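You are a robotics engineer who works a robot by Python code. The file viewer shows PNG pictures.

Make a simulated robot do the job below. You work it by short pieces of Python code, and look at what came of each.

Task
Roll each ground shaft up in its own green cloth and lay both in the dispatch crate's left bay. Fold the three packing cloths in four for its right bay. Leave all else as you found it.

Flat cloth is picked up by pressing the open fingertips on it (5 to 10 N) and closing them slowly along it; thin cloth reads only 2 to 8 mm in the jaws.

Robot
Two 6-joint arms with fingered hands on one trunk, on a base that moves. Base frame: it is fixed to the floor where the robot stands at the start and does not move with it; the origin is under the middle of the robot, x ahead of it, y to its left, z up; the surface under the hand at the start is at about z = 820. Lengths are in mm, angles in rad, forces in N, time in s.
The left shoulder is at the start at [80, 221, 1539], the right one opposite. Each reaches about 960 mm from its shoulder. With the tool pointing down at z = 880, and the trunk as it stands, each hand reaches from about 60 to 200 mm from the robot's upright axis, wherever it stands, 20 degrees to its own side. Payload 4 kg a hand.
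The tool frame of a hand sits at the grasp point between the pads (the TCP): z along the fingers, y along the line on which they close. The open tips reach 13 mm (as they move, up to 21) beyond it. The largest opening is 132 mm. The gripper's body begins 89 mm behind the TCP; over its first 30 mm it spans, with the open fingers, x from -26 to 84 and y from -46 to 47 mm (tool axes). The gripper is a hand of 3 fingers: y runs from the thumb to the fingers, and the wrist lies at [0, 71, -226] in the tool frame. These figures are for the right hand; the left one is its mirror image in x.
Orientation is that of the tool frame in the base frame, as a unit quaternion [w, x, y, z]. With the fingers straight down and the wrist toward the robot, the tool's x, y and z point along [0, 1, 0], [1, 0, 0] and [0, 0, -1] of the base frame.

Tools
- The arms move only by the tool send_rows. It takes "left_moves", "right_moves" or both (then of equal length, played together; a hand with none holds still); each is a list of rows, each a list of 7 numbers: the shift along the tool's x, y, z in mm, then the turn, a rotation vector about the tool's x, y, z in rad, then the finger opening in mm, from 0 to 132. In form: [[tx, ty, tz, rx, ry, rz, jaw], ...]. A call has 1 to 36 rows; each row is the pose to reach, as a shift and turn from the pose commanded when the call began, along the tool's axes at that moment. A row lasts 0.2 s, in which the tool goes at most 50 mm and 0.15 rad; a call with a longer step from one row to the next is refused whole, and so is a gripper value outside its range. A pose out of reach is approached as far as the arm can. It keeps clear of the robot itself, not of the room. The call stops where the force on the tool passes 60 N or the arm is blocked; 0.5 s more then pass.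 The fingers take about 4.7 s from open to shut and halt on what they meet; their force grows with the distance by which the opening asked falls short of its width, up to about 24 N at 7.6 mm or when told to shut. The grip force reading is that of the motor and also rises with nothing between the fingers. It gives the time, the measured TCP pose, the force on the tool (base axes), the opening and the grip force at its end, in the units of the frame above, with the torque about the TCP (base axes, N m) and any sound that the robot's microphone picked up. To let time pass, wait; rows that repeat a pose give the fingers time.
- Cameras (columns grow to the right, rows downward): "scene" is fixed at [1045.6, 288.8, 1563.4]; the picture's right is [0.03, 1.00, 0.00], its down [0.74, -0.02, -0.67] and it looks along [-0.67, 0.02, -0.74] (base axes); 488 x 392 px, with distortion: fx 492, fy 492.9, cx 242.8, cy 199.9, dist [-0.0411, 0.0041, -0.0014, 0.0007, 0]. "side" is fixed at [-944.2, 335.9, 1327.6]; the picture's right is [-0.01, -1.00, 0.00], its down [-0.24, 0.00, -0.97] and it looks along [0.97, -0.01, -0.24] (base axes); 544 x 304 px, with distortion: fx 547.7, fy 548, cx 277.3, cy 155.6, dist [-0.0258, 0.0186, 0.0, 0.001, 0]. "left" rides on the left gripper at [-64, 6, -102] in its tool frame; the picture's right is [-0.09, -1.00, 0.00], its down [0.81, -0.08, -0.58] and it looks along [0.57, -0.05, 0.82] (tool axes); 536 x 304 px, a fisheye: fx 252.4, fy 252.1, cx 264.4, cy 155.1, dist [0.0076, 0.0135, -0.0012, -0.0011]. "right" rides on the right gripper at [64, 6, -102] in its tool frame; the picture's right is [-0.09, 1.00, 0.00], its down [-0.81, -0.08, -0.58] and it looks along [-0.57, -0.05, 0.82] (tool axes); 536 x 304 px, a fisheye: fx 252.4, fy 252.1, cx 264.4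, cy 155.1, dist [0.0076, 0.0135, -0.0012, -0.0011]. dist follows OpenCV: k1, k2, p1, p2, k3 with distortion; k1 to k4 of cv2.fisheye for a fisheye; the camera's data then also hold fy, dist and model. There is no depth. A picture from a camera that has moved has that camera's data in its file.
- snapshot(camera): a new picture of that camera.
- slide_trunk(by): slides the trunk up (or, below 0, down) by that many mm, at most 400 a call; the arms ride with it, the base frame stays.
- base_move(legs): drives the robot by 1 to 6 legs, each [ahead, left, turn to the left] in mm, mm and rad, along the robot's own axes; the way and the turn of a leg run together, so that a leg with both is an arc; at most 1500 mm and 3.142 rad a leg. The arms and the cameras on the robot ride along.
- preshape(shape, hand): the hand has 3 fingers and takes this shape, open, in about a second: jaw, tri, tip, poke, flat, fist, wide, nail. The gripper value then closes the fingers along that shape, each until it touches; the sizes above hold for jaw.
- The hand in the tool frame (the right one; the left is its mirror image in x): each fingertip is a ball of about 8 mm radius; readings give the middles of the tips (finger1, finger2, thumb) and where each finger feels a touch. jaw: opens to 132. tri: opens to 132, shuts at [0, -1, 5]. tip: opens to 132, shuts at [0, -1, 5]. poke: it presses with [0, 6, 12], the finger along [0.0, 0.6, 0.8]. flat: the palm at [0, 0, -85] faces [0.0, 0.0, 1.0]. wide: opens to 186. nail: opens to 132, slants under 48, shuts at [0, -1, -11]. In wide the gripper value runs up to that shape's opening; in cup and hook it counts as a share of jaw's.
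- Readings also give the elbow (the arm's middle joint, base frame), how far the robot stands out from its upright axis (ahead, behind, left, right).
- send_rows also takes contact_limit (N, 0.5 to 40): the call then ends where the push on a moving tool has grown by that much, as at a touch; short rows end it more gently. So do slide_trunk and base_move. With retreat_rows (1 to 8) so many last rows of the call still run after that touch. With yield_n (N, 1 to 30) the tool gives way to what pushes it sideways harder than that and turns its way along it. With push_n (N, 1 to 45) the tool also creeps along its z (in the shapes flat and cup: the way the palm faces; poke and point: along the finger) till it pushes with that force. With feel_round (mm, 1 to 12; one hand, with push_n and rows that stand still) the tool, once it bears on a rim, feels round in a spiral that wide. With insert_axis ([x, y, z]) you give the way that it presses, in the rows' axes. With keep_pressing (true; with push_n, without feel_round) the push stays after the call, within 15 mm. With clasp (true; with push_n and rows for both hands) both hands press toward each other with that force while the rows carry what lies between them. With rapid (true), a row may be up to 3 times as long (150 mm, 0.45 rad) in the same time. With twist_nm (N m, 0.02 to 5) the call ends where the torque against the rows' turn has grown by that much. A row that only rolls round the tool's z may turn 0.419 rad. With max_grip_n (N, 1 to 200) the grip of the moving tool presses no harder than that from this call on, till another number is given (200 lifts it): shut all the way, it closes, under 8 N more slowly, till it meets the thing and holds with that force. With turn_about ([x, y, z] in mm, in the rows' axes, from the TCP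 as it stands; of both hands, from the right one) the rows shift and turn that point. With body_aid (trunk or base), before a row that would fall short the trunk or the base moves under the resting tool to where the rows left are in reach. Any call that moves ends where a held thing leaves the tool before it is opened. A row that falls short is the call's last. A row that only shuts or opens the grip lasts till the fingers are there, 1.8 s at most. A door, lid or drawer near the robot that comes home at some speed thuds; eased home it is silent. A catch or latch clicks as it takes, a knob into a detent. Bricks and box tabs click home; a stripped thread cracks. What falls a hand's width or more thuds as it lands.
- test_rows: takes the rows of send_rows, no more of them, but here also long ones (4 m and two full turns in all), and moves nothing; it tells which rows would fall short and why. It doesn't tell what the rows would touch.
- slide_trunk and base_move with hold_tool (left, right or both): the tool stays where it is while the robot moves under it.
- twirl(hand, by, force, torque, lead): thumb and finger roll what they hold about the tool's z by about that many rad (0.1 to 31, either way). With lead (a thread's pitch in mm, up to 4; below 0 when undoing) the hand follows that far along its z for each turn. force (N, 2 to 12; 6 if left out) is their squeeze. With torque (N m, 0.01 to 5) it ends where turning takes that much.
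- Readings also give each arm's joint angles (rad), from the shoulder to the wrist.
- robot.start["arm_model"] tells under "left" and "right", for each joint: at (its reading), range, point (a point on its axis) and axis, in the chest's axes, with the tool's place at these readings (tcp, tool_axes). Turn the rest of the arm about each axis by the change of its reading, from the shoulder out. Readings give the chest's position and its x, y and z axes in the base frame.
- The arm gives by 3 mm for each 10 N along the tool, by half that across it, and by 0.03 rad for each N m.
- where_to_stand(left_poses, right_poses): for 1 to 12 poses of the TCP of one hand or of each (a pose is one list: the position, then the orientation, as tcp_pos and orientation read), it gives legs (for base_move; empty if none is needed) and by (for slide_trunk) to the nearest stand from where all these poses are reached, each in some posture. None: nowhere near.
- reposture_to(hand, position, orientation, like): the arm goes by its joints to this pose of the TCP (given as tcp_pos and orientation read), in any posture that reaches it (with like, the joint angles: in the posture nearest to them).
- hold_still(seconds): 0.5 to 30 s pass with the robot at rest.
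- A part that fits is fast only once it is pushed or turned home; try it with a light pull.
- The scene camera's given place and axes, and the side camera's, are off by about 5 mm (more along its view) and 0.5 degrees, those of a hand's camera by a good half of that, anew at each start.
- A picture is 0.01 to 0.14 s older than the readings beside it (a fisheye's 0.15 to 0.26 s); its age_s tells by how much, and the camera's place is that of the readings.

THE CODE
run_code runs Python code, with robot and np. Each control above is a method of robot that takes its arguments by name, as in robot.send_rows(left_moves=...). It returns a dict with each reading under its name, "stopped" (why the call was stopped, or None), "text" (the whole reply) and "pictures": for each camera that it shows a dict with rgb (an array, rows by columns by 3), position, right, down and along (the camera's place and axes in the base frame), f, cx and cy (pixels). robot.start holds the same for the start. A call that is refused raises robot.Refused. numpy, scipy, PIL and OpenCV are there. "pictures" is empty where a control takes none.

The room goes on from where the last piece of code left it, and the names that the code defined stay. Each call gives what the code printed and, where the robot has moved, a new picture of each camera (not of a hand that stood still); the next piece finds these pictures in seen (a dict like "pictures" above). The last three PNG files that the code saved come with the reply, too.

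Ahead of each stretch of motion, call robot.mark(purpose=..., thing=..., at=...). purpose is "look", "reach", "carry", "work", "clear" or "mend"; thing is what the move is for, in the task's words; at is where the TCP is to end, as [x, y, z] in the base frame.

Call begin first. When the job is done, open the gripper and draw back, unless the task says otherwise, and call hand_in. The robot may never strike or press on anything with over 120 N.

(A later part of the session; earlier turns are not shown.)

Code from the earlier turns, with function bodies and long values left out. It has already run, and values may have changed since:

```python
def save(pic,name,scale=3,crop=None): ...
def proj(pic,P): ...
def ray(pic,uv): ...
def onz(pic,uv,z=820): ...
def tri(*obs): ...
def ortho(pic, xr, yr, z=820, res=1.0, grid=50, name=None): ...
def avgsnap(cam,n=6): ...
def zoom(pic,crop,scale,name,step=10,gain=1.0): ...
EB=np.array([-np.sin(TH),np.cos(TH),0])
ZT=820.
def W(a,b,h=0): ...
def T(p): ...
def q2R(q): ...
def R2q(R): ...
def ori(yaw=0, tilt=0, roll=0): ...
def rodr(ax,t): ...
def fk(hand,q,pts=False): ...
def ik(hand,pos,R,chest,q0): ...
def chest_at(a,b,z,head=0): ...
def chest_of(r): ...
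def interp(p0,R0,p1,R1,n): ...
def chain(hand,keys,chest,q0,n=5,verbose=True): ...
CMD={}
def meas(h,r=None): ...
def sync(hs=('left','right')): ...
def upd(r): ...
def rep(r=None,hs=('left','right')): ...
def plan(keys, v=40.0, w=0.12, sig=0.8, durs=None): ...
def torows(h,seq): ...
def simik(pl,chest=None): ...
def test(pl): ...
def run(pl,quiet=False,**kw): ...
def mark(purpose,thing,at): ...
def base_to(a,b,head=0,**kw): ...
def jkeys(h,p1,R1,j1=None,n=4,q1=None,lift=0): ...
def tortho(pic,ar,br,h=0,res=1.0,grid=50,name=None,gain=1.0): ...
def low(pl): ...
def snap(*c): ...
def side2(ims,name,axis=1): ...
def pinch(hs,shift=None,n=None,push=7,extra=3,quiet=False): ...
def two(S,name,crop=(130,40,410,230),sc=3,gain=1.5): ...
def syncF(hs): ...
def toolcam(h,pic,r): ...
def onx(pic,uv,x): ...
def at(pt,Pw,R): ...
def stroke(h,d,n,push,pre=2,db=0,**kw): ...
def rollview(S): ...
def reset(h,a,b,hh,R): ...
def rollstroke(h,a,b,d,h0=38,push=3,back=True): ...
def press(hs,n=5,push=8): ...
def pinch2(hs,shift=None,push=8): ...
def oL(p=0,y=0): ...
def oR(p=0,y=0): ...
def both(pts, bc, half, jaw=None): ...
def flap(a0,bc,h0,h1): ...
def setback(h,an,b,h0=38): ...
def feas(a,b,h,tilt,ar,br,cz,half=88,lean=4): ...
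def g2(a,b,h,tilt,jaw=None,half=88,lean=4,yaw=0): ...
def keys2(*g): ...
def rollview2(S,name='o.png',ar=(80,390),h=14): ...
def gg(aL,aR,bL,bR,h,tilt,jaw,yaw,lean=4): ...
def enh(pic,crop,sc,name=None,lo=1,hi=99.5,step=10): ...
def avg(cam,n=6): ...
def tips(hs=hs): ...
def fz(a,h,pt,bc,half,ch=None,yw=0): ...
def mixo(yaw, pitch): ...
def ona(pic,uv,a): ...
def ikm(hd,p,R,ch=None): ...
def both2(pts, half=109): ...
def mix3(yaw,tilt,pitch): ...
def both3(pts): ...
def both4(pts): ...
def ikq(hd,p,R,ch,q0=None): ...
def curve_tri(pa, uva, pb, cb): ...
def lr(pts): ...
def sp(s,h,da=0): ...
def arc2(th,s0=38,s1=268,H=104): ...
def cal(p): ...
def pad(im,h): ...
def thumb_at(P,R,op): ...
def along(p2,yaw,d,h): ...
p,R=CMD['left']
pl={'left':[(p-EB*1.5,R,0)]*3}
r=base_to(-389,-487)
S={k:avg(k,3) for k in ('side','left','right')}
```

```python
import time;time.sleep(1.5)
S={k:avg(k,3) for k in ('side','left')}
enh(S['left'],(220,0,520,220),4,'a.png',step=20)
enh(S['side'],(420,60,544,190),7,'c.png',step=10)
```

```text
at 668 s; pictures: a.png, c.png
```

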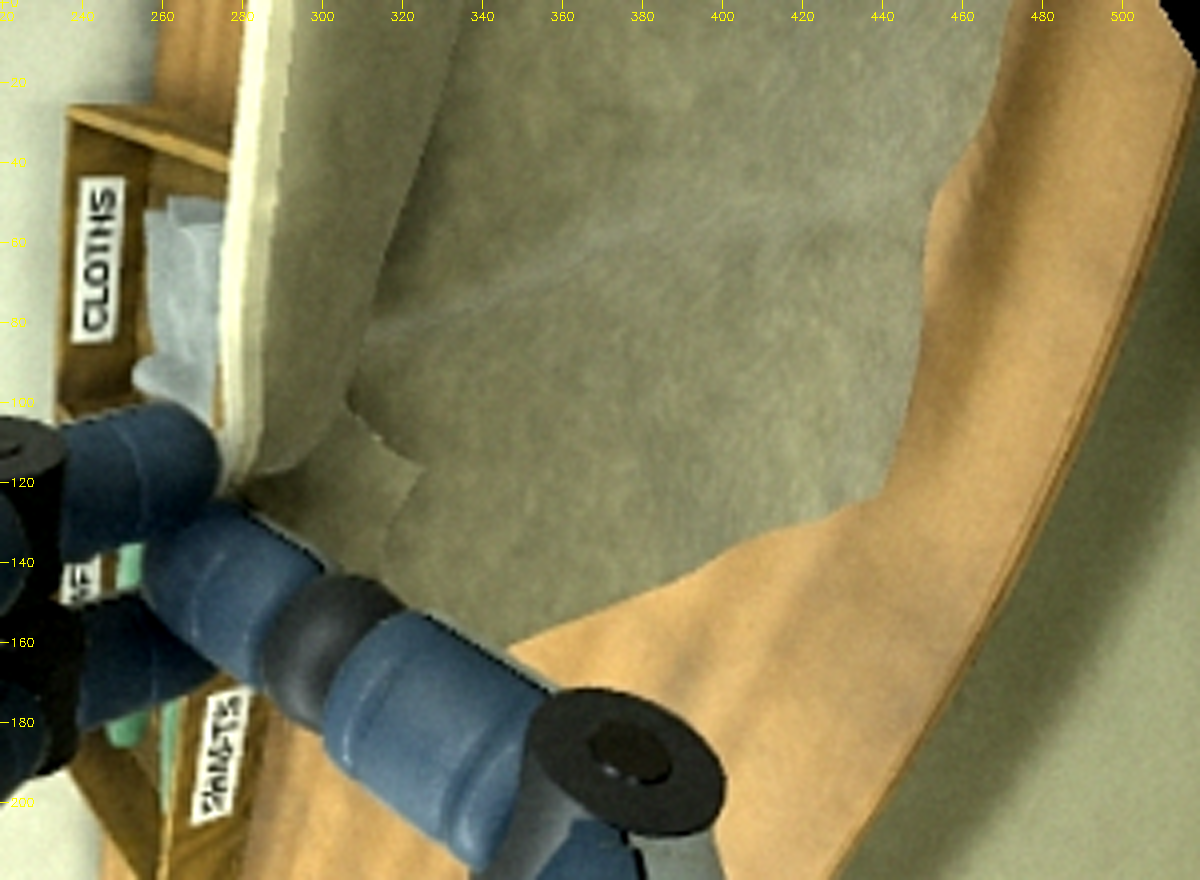

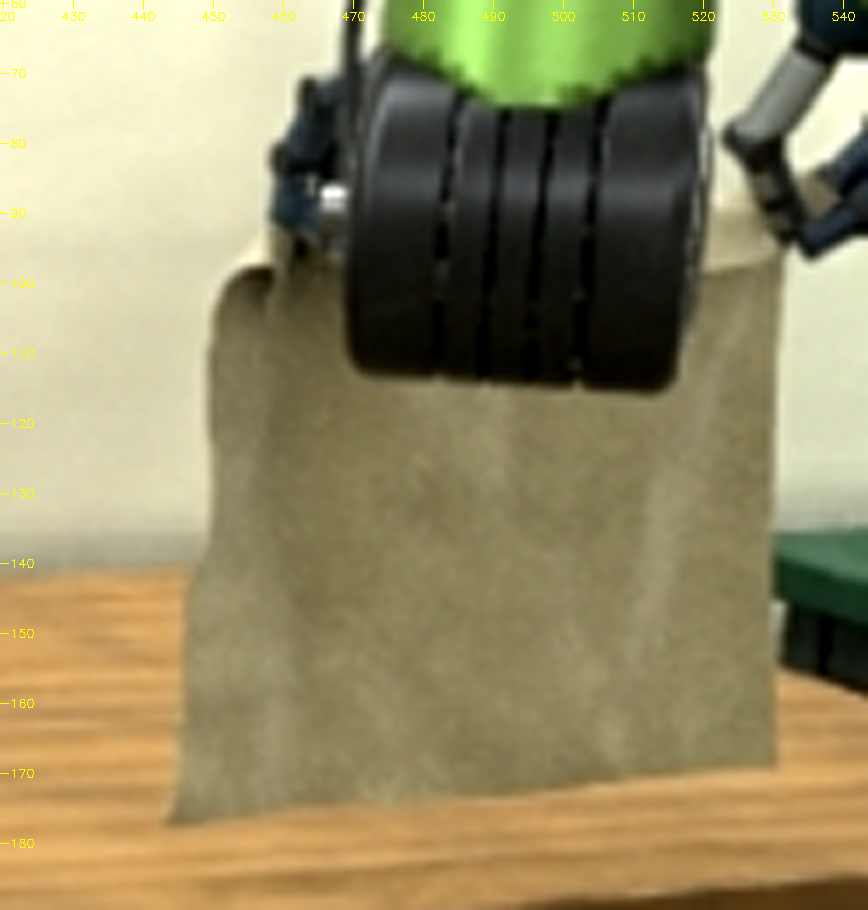

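```python
p,e=tri((S['left'],(440,123)),(cal(S['side']),(443,177.5)));print(T(p),e)
for a in (30,50,70): print(ona(cal(S['side']),(530.5,169),a),ona(cal(S['side']),(450,103),a),ona(cal(S['side']),(458,103),a))
p,e=tri((S['left'],(325,116)),(cal(S['side']),(458,104)));print(T(p),e)
print(T(CMD['left'][0]),T(CMD['right'][0]))
```

```text
[  42.6565432  -356.40367157   33.        ] [0.4, 0.4]
[  30.  -660.9   42.9] [  30.  -352.7  266.4] [  30.  -379.5  265.4]
[  50.  -677.8   36.4] [  50.  -365.3  263. ] [  50.  -392.5  262. ]
[  70.  -694.7   29.9] [  70.  -377.9  259.6] [  70.  -405.4  258.6]
[  41.87837839 -391.16981112  256.5       ] [4.6, 4.6]
[  27.07274071 -394.63291561  304.4       ] [  30.7839809  -637.09377162  293.3       ]
at 668 s; pictures: none, as the robot has not moved
```

```python
pts=[(34,-510,264,121,61,25,16),(62,-503,243,121,60,24,16),(120,-501,218,121,58,23,16),(192,-501,178,121,56,22,15),(238,-501,142,121,55,22,14)]
pl=plan(lr(pts),v=24,w=.1)
simik(pl);r=test(pl)
if 'short' not in r['text']:
    mark('work','cream packing cloth: lay its lower half flat',W(238,-380,156))
    r=run(pl)
    time.sleep(.6)
    S={k:avg(k,3) for k in ('side','left','right')}
    two(S,'b.png',crop=(0,0,536,304),sc=1.5,gain=1.3)
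    enh(S['side'],(390,80,544,220),6,'c.png',step=20)
    tortho(S['right'],(-40,300),(-720,-280),h=3,res=.5,name='a.png',gain=1.3)
```

```text
ik left rows 14 worst 0.0 at 0 margin 0.15 dq 0.09 [-0.28  0.09  1.57 -0.07 -1.41  0.28]
 ik right rows 14 worst 0.0 at 0 margin 0.16 dq 0.1 [-0.03  0.21  1.44  0.71 -1.32  1.4 ]
every row is in reach
left fingertips at the last pose, as now bent (base frame): [[869.0, -196.0, 980.0], [860.0, -174.0, 978.0], [860.0, -186.0, 975.0]]
right fingertips at the last pose, as now bent (base frame): [[929.0, -423.0, 966.0], [908.0, -427.0, 956.0], [916.0, -418.0, 964.0]]
t 670.9 stopped: None
  left abh [ 235.6 -380.2  158. ] F [-0.1 -2.3  0.2] open 0.0 grip 23.9 q [-0.29  0.07  1.6  -0.08 -1.42  0.29]
  right abh [ 235.4 -621.9  143.9] F [-1.9  1.8 -1.7] open 3.8 grip 24.3 q [-0.03  0.2   1.48  0.71 -1.33  1.41]
  | left joints allow a turn about the tool's z of: [3.491, -2.269] | right joints allow a turn about the tool's z of: [1.222, -4.712]
at 673 s; pictures: scene, right, left, side, b.png, c.png, a.png
```

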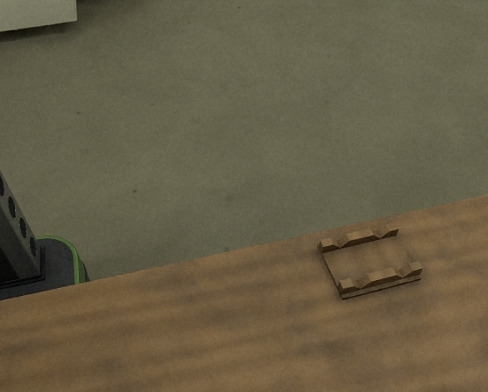

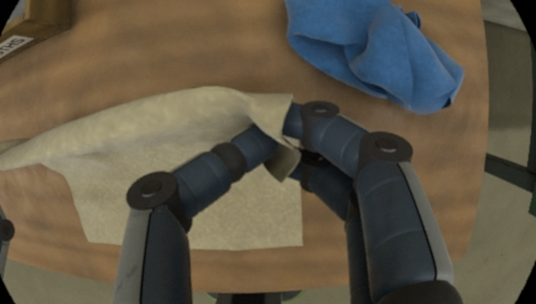

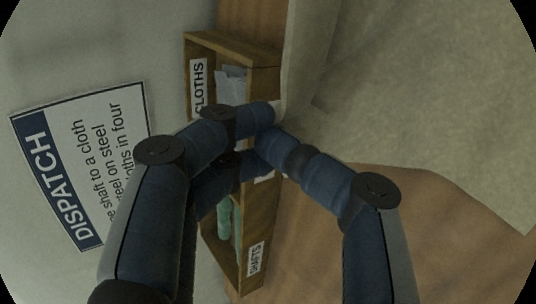

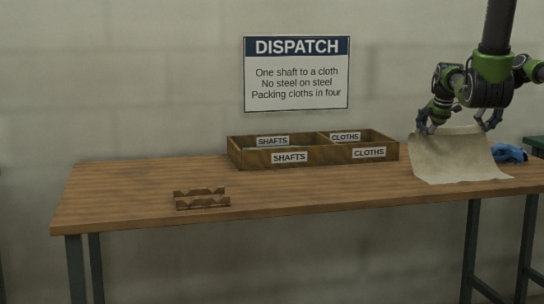

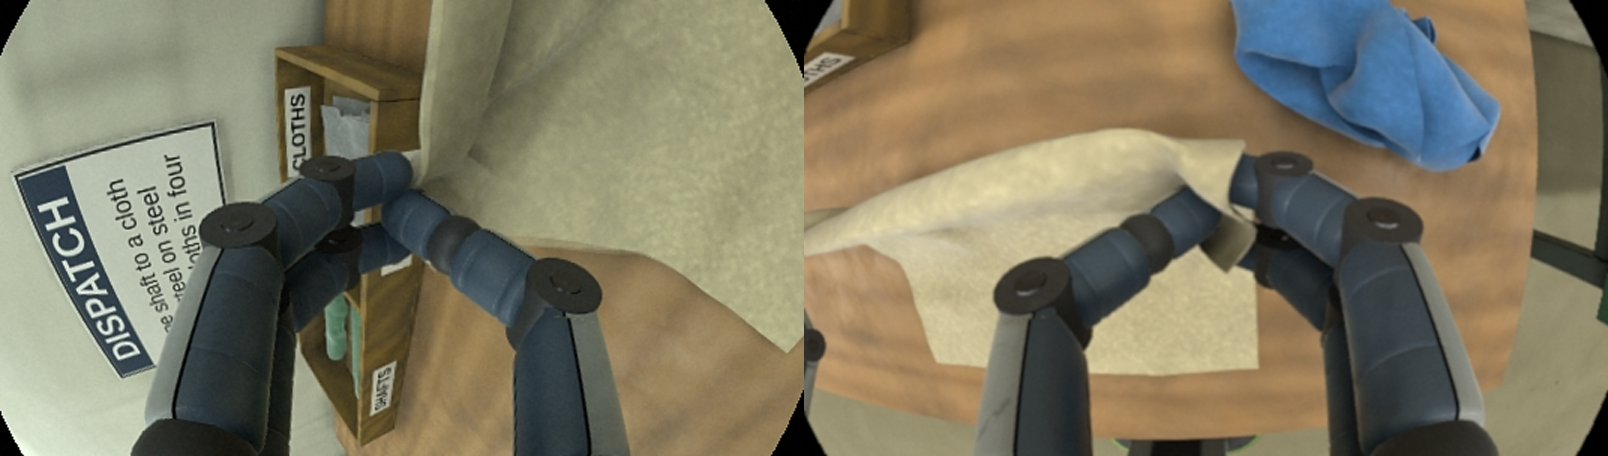

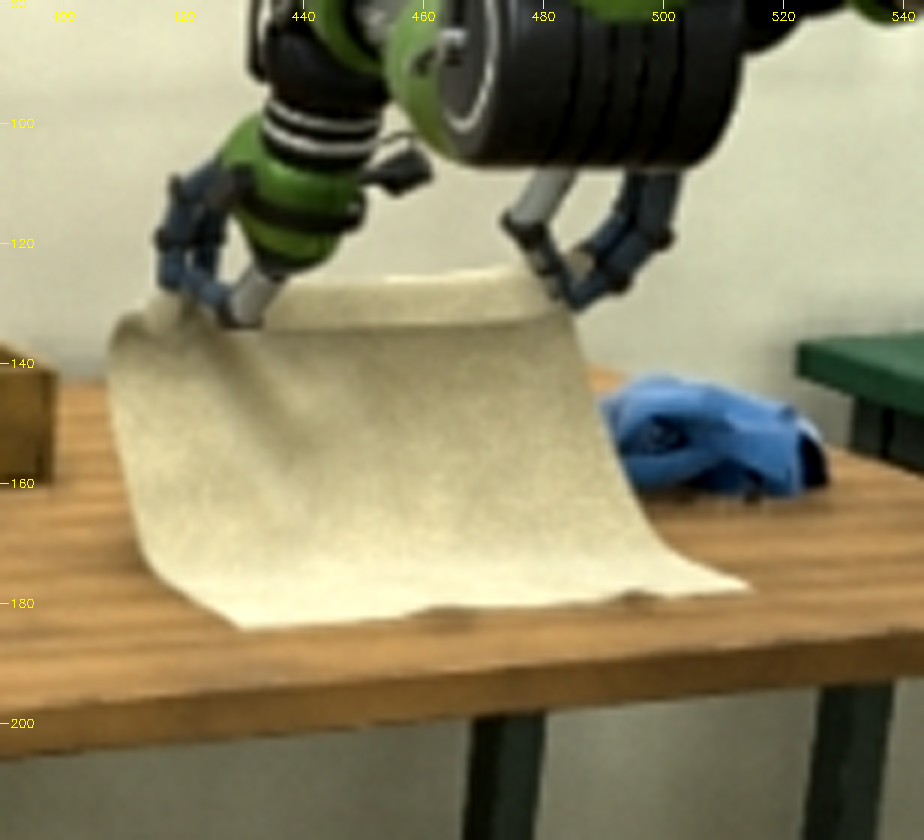

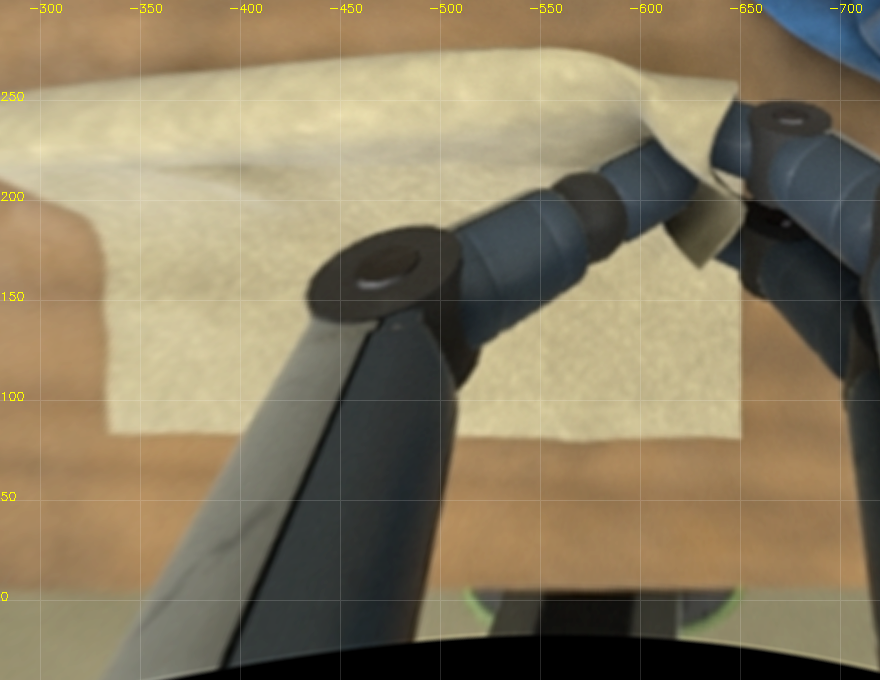

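```python
pts=[(222,-501,128,121,53,20,10),(178,-501,96,121,48,13,8),(130,-501,66,121,44,7,6),(92,-501,52,121,42,4,4)]
pl=plan(lr(pts),v=18,w=.1)
simik(pl);r=test(pl)
if 'short' not in r['text']:
    mark('work','cream packing cloth: first fold',W(92,-380,56))
    r=run(pl)
    time.sleep(.5)
    S={k:avg(k,3) for k in ('side','left','right')}
    two(S,'b.png',crop=(0,0,536,304),sc=1.5,gain=1.3)
    enh(S['side'],(400,120,544,210),7,'c.png',step=20)
    enh(S['left'],(220,0,480,220),4,'a.png',step=20)
```

```text
ik left rows 13 worst 0.0 at 12 margin 0.56 dq 0.03 [-0.36 -0.14  1.61 -0.01 -1.44  0.37]
 ik right rows 13 worst 0.0 at 12 margin 0.58 dq 0.04 [-0.04  0.02  1.46  0.7  -1.43  1.5 ]
every row is in reach
left fingertips at the last pose, as now bent (base frame): [[729.0, -230.0, 877.0], [718.0, -208.0, 876.0], [718.0, -220.0, 877.0]]
right fingertips at the last pose, as now bent (base frame): [[788.0, -456.0, 871.0], [764.0, -461.0, 869.0], [774.0, -451.0, 873.0]]
t 676.9 stopped: None
  left abh [  90.3 -380.8   57.2] F [ 0.5 -2.  -0.4] open 0.0 grip 24.8 q [-0.38 -0.16  1.63 -0.02 -1.44  0.38]
  right abh [  89.7 -621.7   53.1] F [-0.3  0.6 -1. ] open 3.8 grip 24.2 q [-0.04  0.01  1.48  0.7  -1.43  1.5 ]
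  | left joints allow a turn about the tool's z of: [3.491, -2.269] | right joints allow a turn about the tool's z of: [1.222, -1.222]
at 677 s; pictures: scene, right, left, side, b.png, c.png, a.png
```

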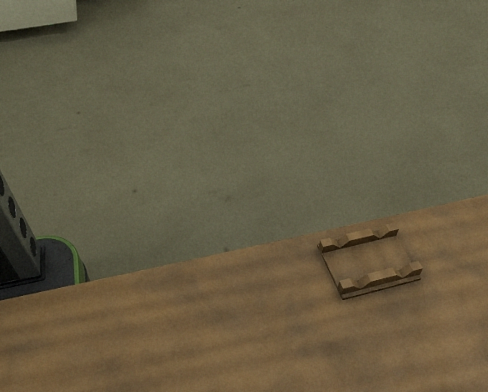

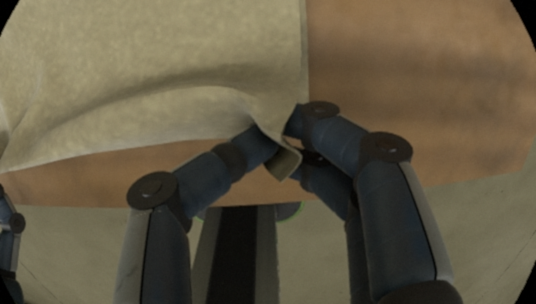

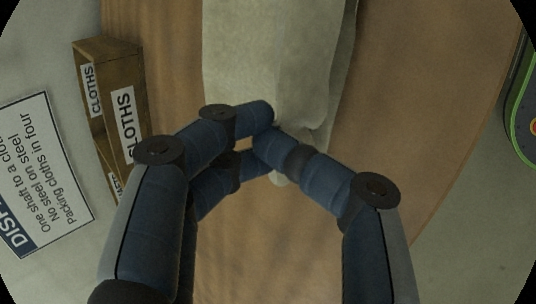

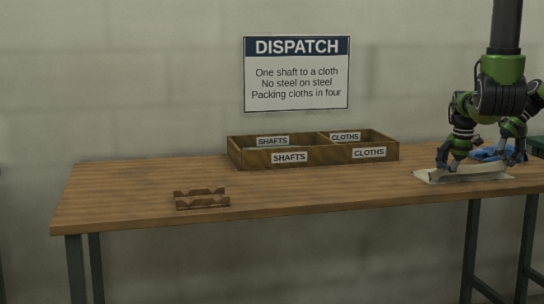

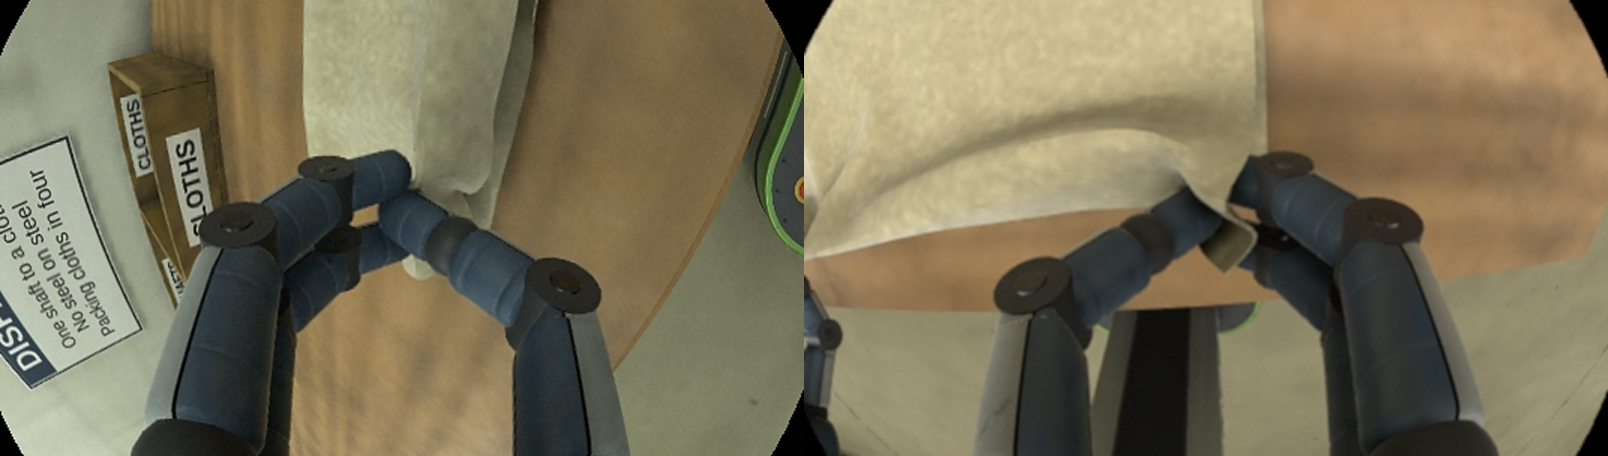

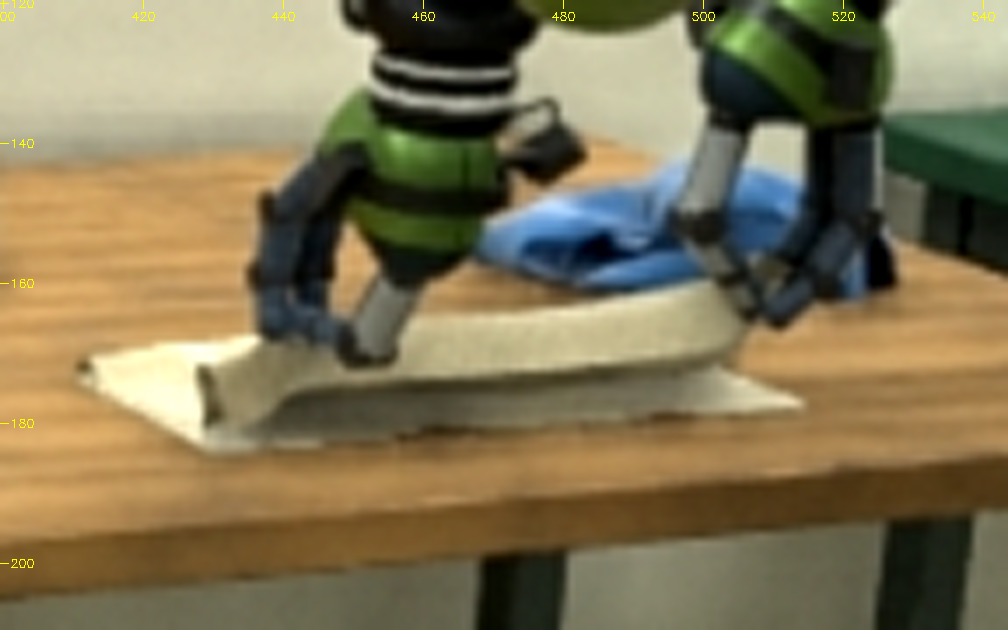

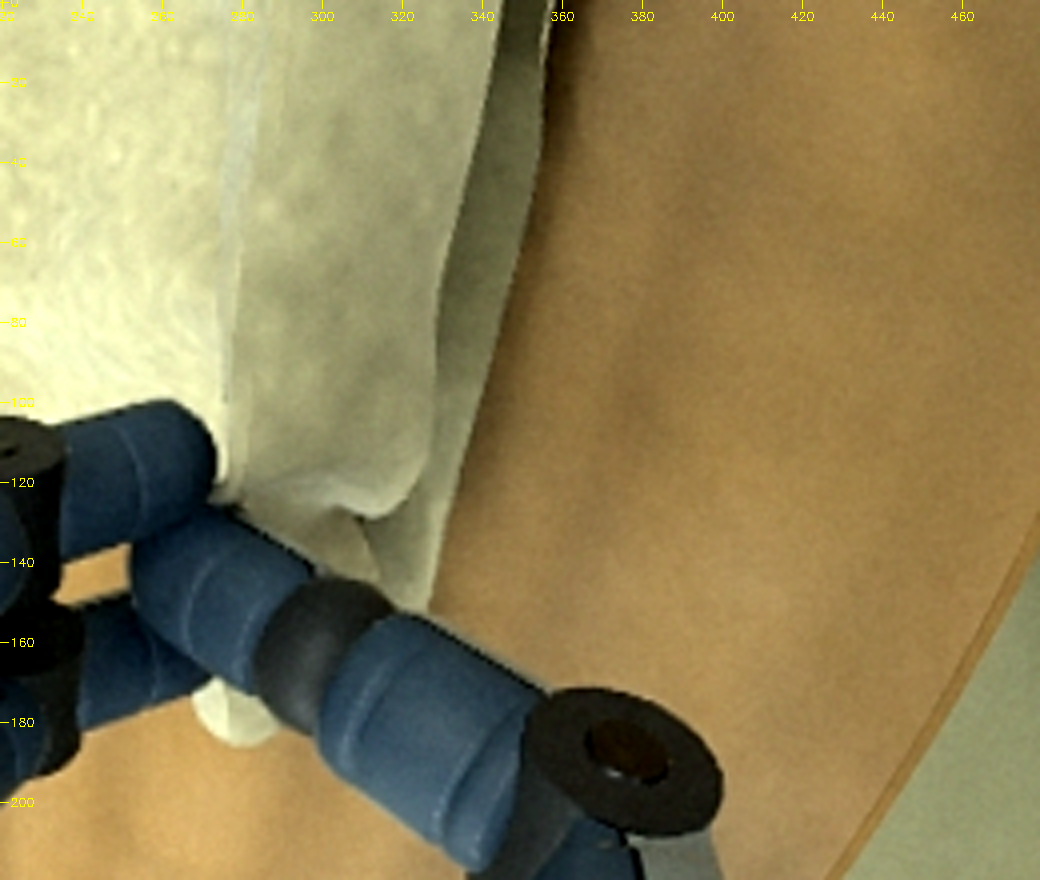

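```python
for uv,h in [((410,173),6),((429,184.5),2),((514.5,178),2)]: print(uv,T(onz(cal(S['side']),uv,ZT+h)).round(0))
for uv in [(203,0),(202,50),(205,100)]: print(uv,T(onz(S['left'],uv,ZT+10)).round(0))
for uv in [(327,152),(345,80),(357,0)]: print(uv,T(onz(S['left'],uv,ZT+2)).round(0))
p,e=tri((S['left'],(312,129)),(cal(S['side']),(439,178)));print(T(p),e)
p,e=tri((S['left'],(280,186)),(cal(S['side']),(428,173)));print(T(p),e)
for uv in [(470,173.5),(490,172),(432,181)]: print(uv,ona(cal(S['side']),uv,88))
tortho(S['right'],(-20,300),(-720,-280),h=5,res=.5,name='a.png',gain=1.3);
```

```text
(410, 173) [ 201. -329.    6.]
(429, 184.5) [  78. -331.    2.]
(514.5, 178) [  74. -640.    2.]
(203, 0) [ 208. -442.   10.]
(202, 50) [ 208. -399.   10.]
(205, 100) [ 204. -352.   10.]
(327, 152) [  80. -356.    2.]
(345, 80) [  80. -406.    2.]
(357, 0) [  83. -453.    2.]
[  89.62703487 -372.83634977   15.7       ] [1.8, 1.8]
[  93.88458336 -334.68437366   33.6       ] [1.6, 1.6]
(470, 173.5) [  88.  -481.2   24.7]
(490, 172) [  88.  -555.2   24.5]
(432, 181) [  88.  -346.1    9.6]
at 677 s; pictures: a.png
```

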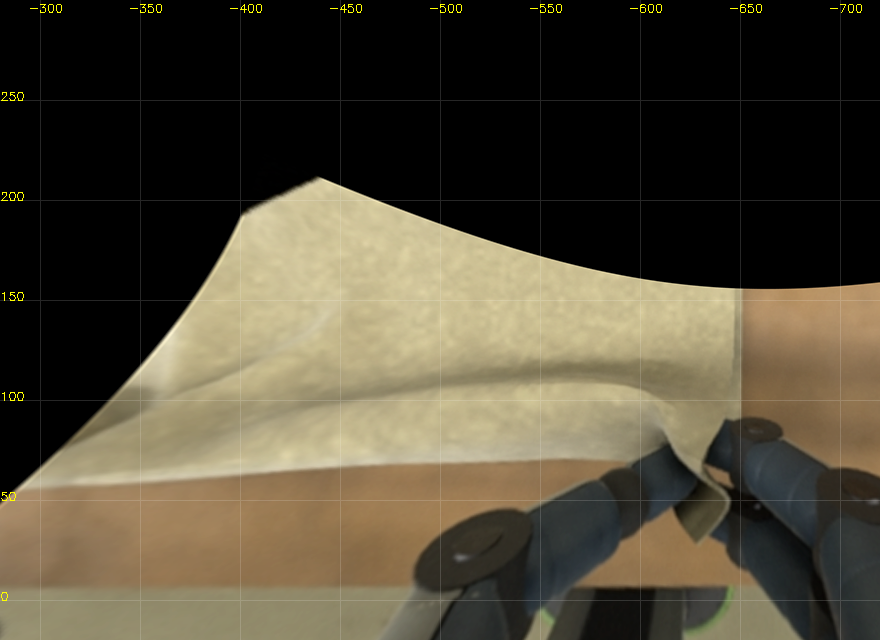

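```python
pts=[(150,-501,98,121,46,12,5),(212,-501,132,121,52,19,7),(240,-501,126,121,53,20,8),(226,-501,110,121,50,16,8),(184,-501,77,121,44,9,8),(150,-501,52,121,38,4,8),(130,-501,36,121,33,1,7)]
pl=plan(lr(pts),v=18,w=.1)
simik(pl);r=test(pl)
if 'short' not in r['text']:
    mark('mend','cream packing cloth: put the first fold in the middle',W(130,-380,43))
    r=run(pl)
    time.sleep(.5)
    S={k:avg(k,3) for k in ('side','left','right')}
    two(S,'b.png',crop=(0,0,536,304),sc=1.5,gain=1.3)
    enh(S['side'],(390,120,534,210),7,'c.png',step=20)
    enh(S['left'],(180,0,440,220),4,'a.png',step=20)
```

```text
ik left rows 21 worst 0.0 at 20 margin 0.43 dq 0.05 [-0.3   0.05  1.41  0.04 -1.58  0.3 ]
 ik right rows 21 worst 0.0 at 20 margin 0.58 dq 0.06 [-0.03  0.18  1.22  0.71 -1.41  1.47]
every row is in reach
left fingertips at the last pose, as now bent (base frame): [[766.0, -221.0, 864.0], [755.0, -199.0, 863.0], [755.0, -211.0, 864.0]]
right fingertips at the last pose, as now bent (base frame): [[825.0, -448.0, 855.0], [801.0, -452.0, 854.0], [811.0, -443.0, 857.0]]
t 681.8 stopped: None
  left abh [ 128.2 -380.6   44.2] F [ 0.4 -1.8 -0.2] open 0.0 grip 24.3 q [-0.3   0.03  1.44  0.04 -1.58  0.3 ]
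  right abh [ 127.8 -621.9   36.8] F [ 0.1  0.4 -0.8] open 3.8 grip 23.9 q [-0.03  0.16  1.26  0.7  -1.42  1.48]
  | left joints allow a turn about the tool's z of: [5.76, -5.585] | right joints allow a turn about the tool's z of: [1.222, -4.712]
at 682 s; pictures: scene, right, left, side, b.png, c.png, a.png
```

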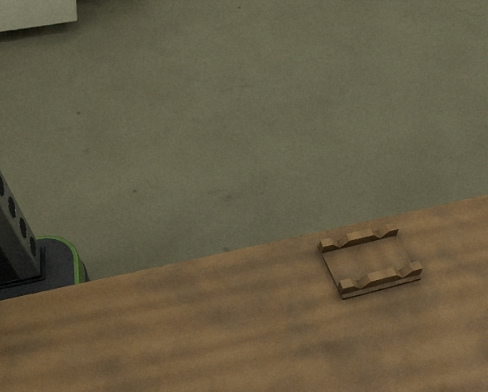

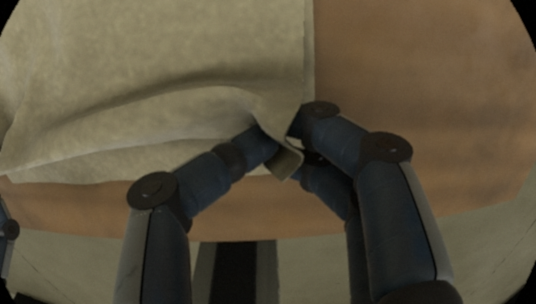

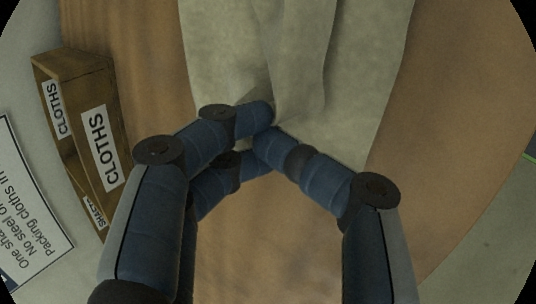

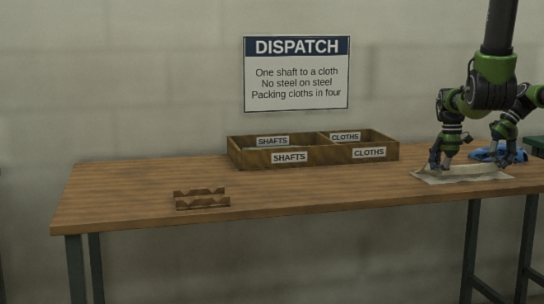

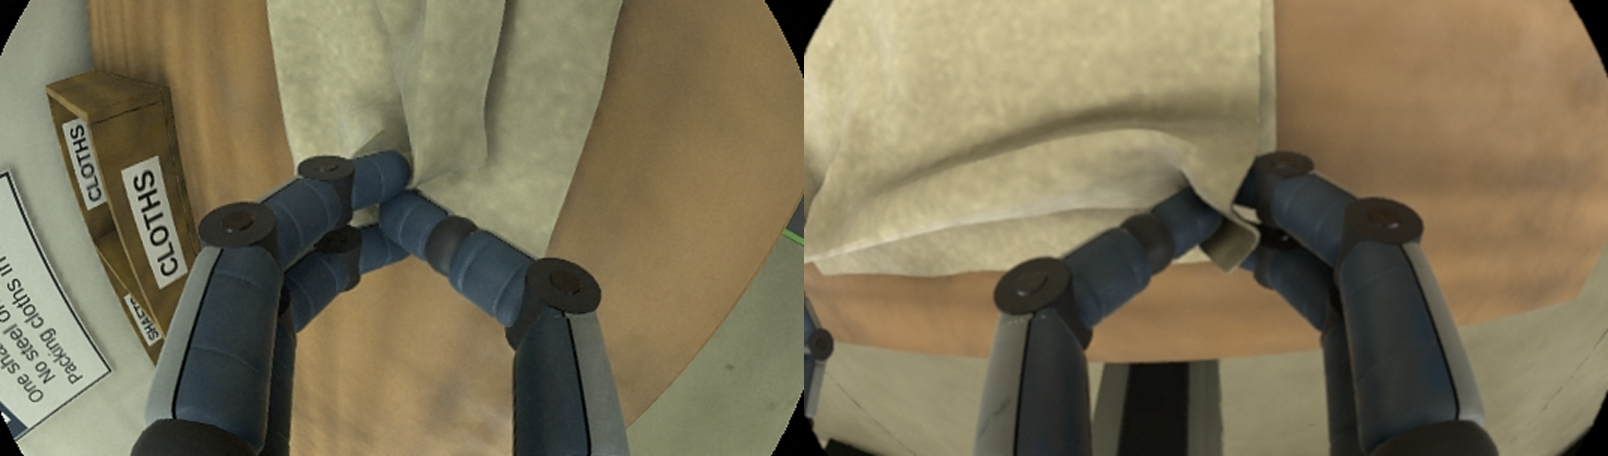

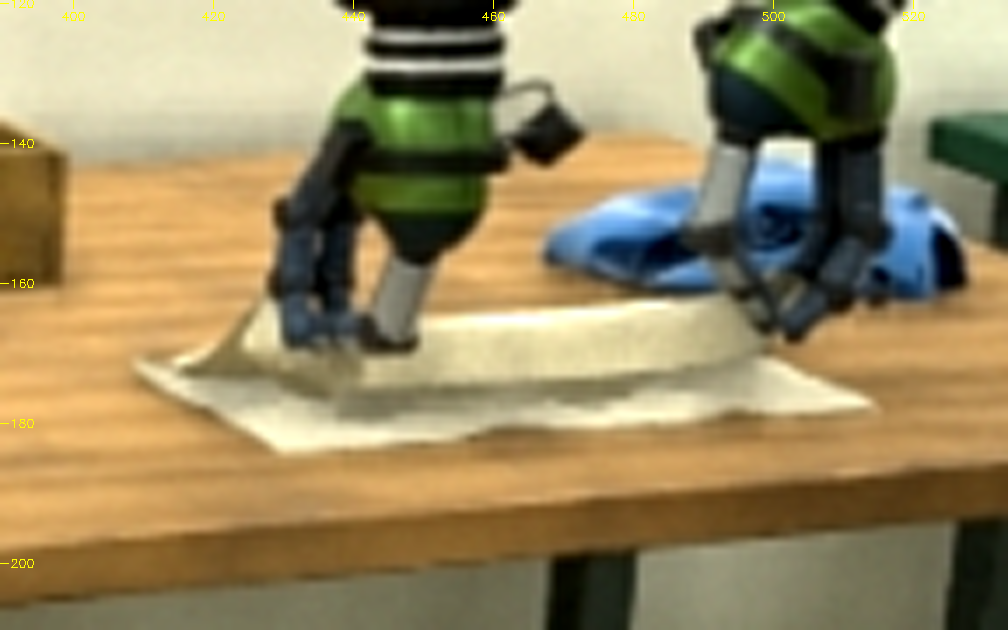

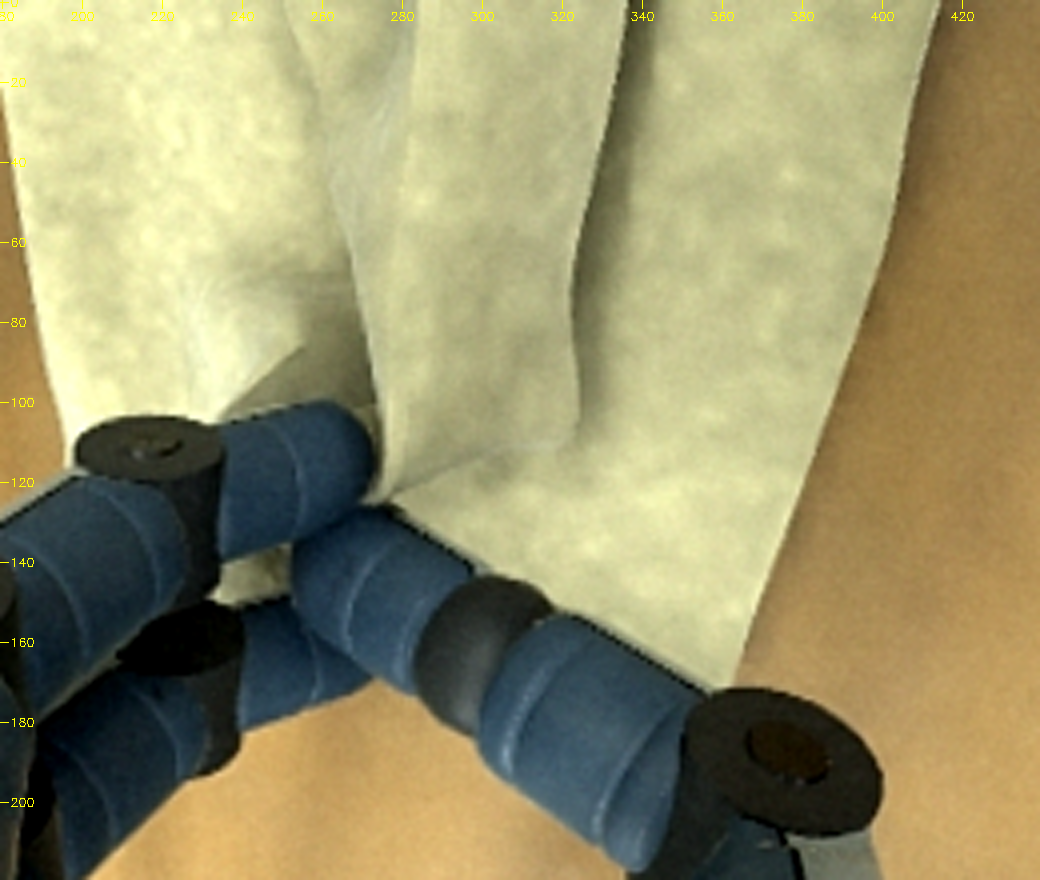

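```python
S={k:avg(k,8) for k in ('side','left','right')}
for uv,h in [((409,171.5),6),((429,184.5),2),((514.5,178),2),((415,173),6)]: print(uv,T(onz(cal(S['side']),uv,ZT+h)).round(0))
for uv in [(179,0),(186,60),(196,110)]: print(uv,T(onz(S['left'],uv,ZT+8)).round(0))
p,e=tri((S['left'],(323,108)),(cal(S['side']),(438,177)));print(T(p),e)
p,e=tri((S['left'],(255,85)),(cal(S['side']),(428,162)));print(T(p),e)
print(ona(cal(S['side']),(428,162),150),ona(cal(S['side']),(428,162),180))
enh(S['side'],(400,145,470,190),14,'c.png',step=10)
enh(S['left'],(190,30,350,180),7,'a.png',step=20)
enh(S['right'],(0,60,200,220),6,'b.png',step=20);
```

```text
(409, 171.5) [ 219. -335.    6.]
(429, 184.5) [  78. -331.    2.]
(514.5, 178) [  74. -640.    2.]
(415, 173) [ 197. -345.    6.]
(179, 0) [ 233. -443.    8.]
(186, 60) [ 225. -397.    8.]
(196, 110) [ 215. -358.    8.]
[ 116.96548484 -388.39556418    9.1       ] [4.1, 4.1]
[ 159.18079282 -387.24762157   37.        ] [19.9, 19.9]
[ 150.  -363.8   54.8] [ 180.  -381.4   46. ]
at 682 s; pictures: c.png, a.png, b.png
```

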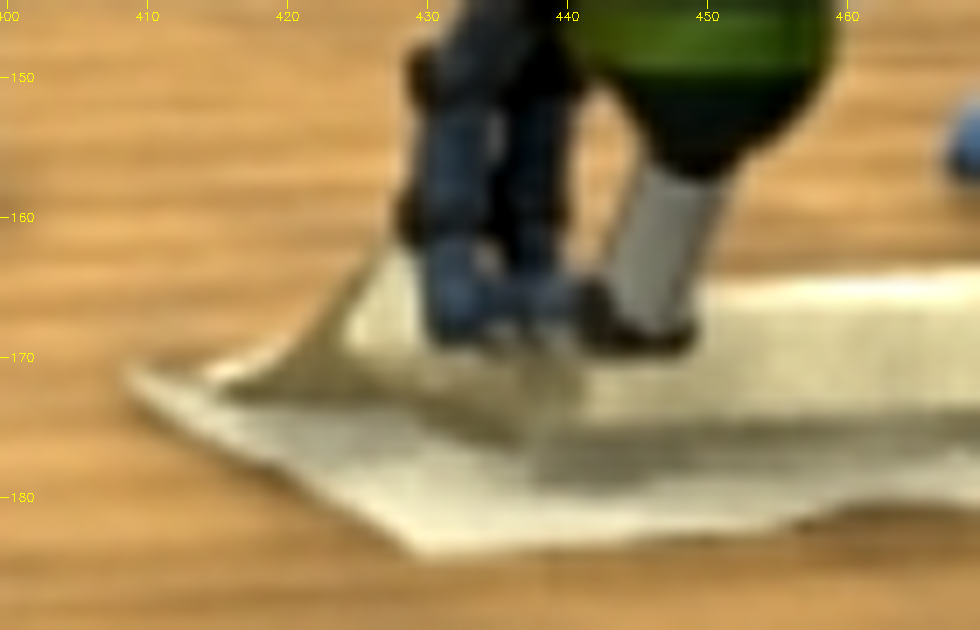

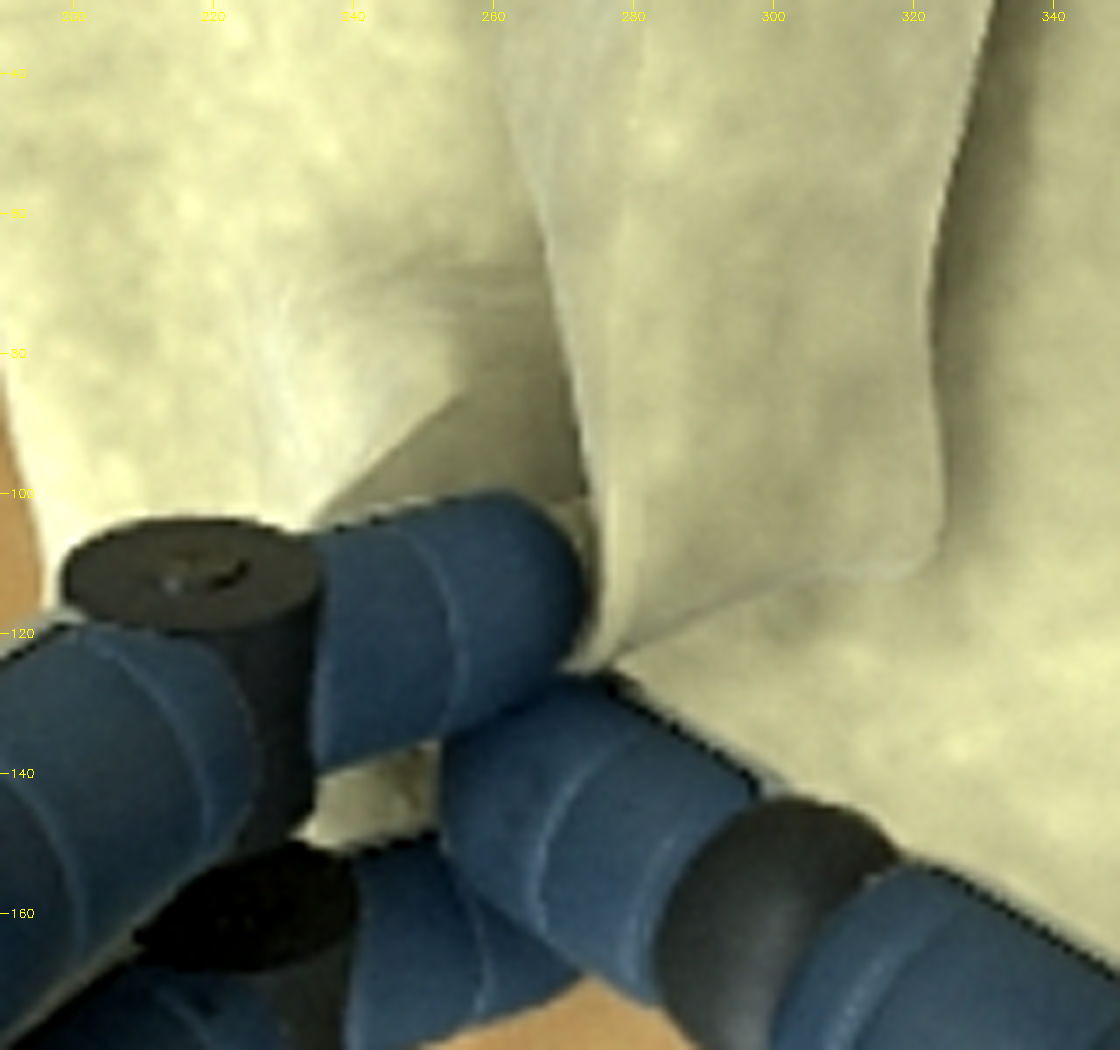

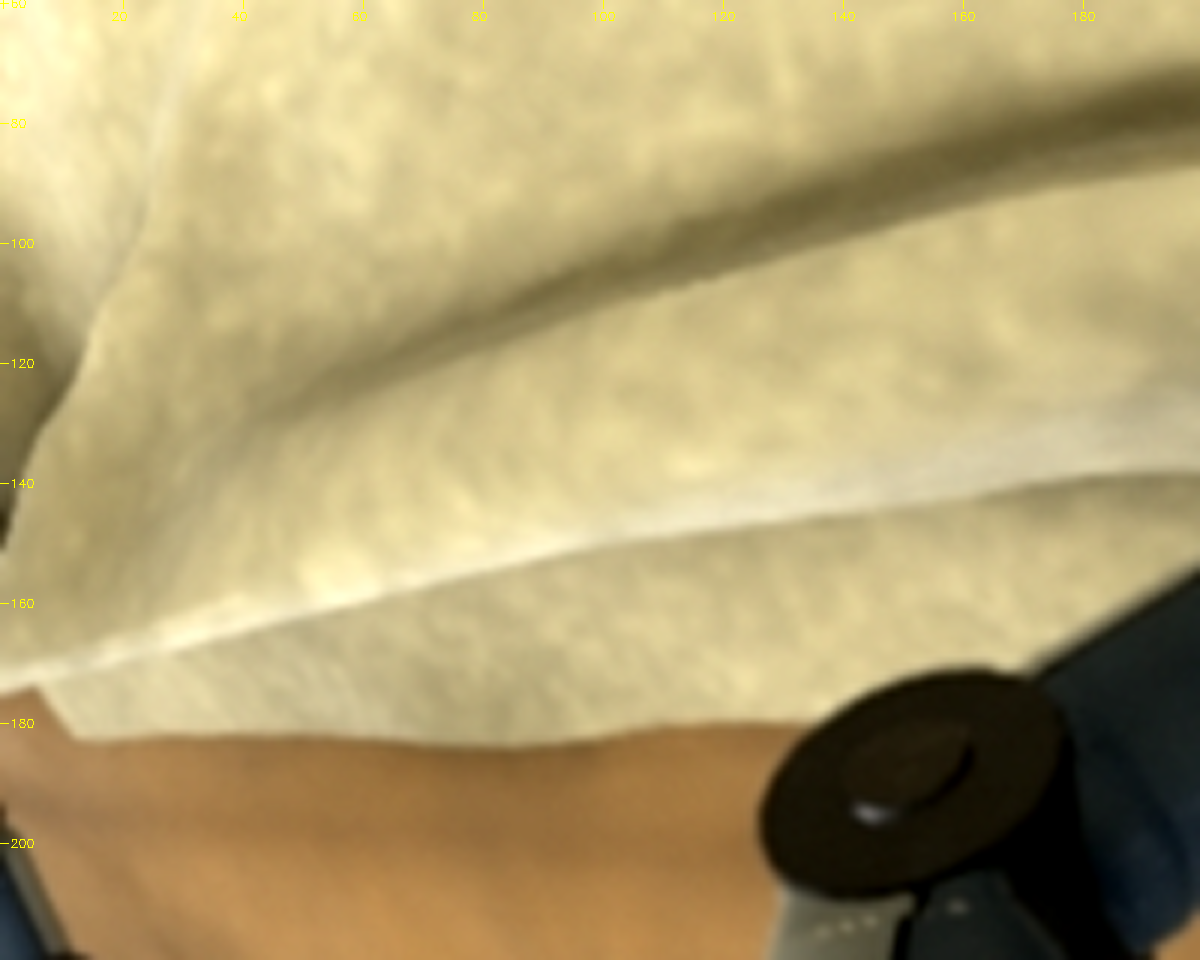

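```python
pts=[(136,-501,28,121,30,0,5),(148,-501,19,121,26,-2,2)]
pl=plan(lr(pts),v=7,w=.06)
simik(pl);r=test(pl)
if 'short' not in r['text']:
    mark('work','cream packing cloth: lay the hem flat',W(148,-380,21))
    r=run(pl,contact_limit=8)
    time.sleep(.4)
    S={k:avg(k,4) for k in ('side','left','right')}
    two(S,'b.png',crop=(0,0,536,304),sc=1.5,gain=1.3)
    enh(S['side'],(390,120,534,210),7,'c.png',step=20)
    enh(S['left'],(160,0,440,220),4,'a.png',step=20)
```

```text
ik left rows 7 worst 0.0 at 6 margin 0.39 dq 0.05 [-0.27  0.19  1.19  0.07 -1.61  0.26]
 ik right rows 7 worst 0.0 at 4 margin 0.6 dq 0.05 [-0.03  0.29  1.01  0.71 -1.38  1.44]
every row is in reach
left fingertips at the last pose, as now bent (base frame): [[784.0, -217.0, 841.0], [772.0, -195.0, 841.0], [773.0, -207.0, 842.0]]
right fingertips at the last pose, as now bent (base frame): [[842.0, -443.0, 837.0], [818.0, -448.0, 838.0], [829.0, -438.0, 840.0]]
t 684.2 stopped: None
  left abh [ 146.  -380.7   22.9] F [ 0.2 -1.2  1.3] open 0.0 grip 24.2 q [-0.27  0.16  1.23  0.06 -1.62  0.27]
  right abh [ 145.7 -622.4   20.1] F [ 0.1 -0.  -0.6] open 3.8 grip 24.4 q [-0.03  0.26  1.06  0.72 -1.39  1.44]
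  | left joints allow a turn about the tool's z of: [3.316, -2.443] | right joints allow a turn about the tool's z of: [1.222, -4.712]
at 684 s; pictures: scene, right, left, side, b.png, c.png, a.png
```

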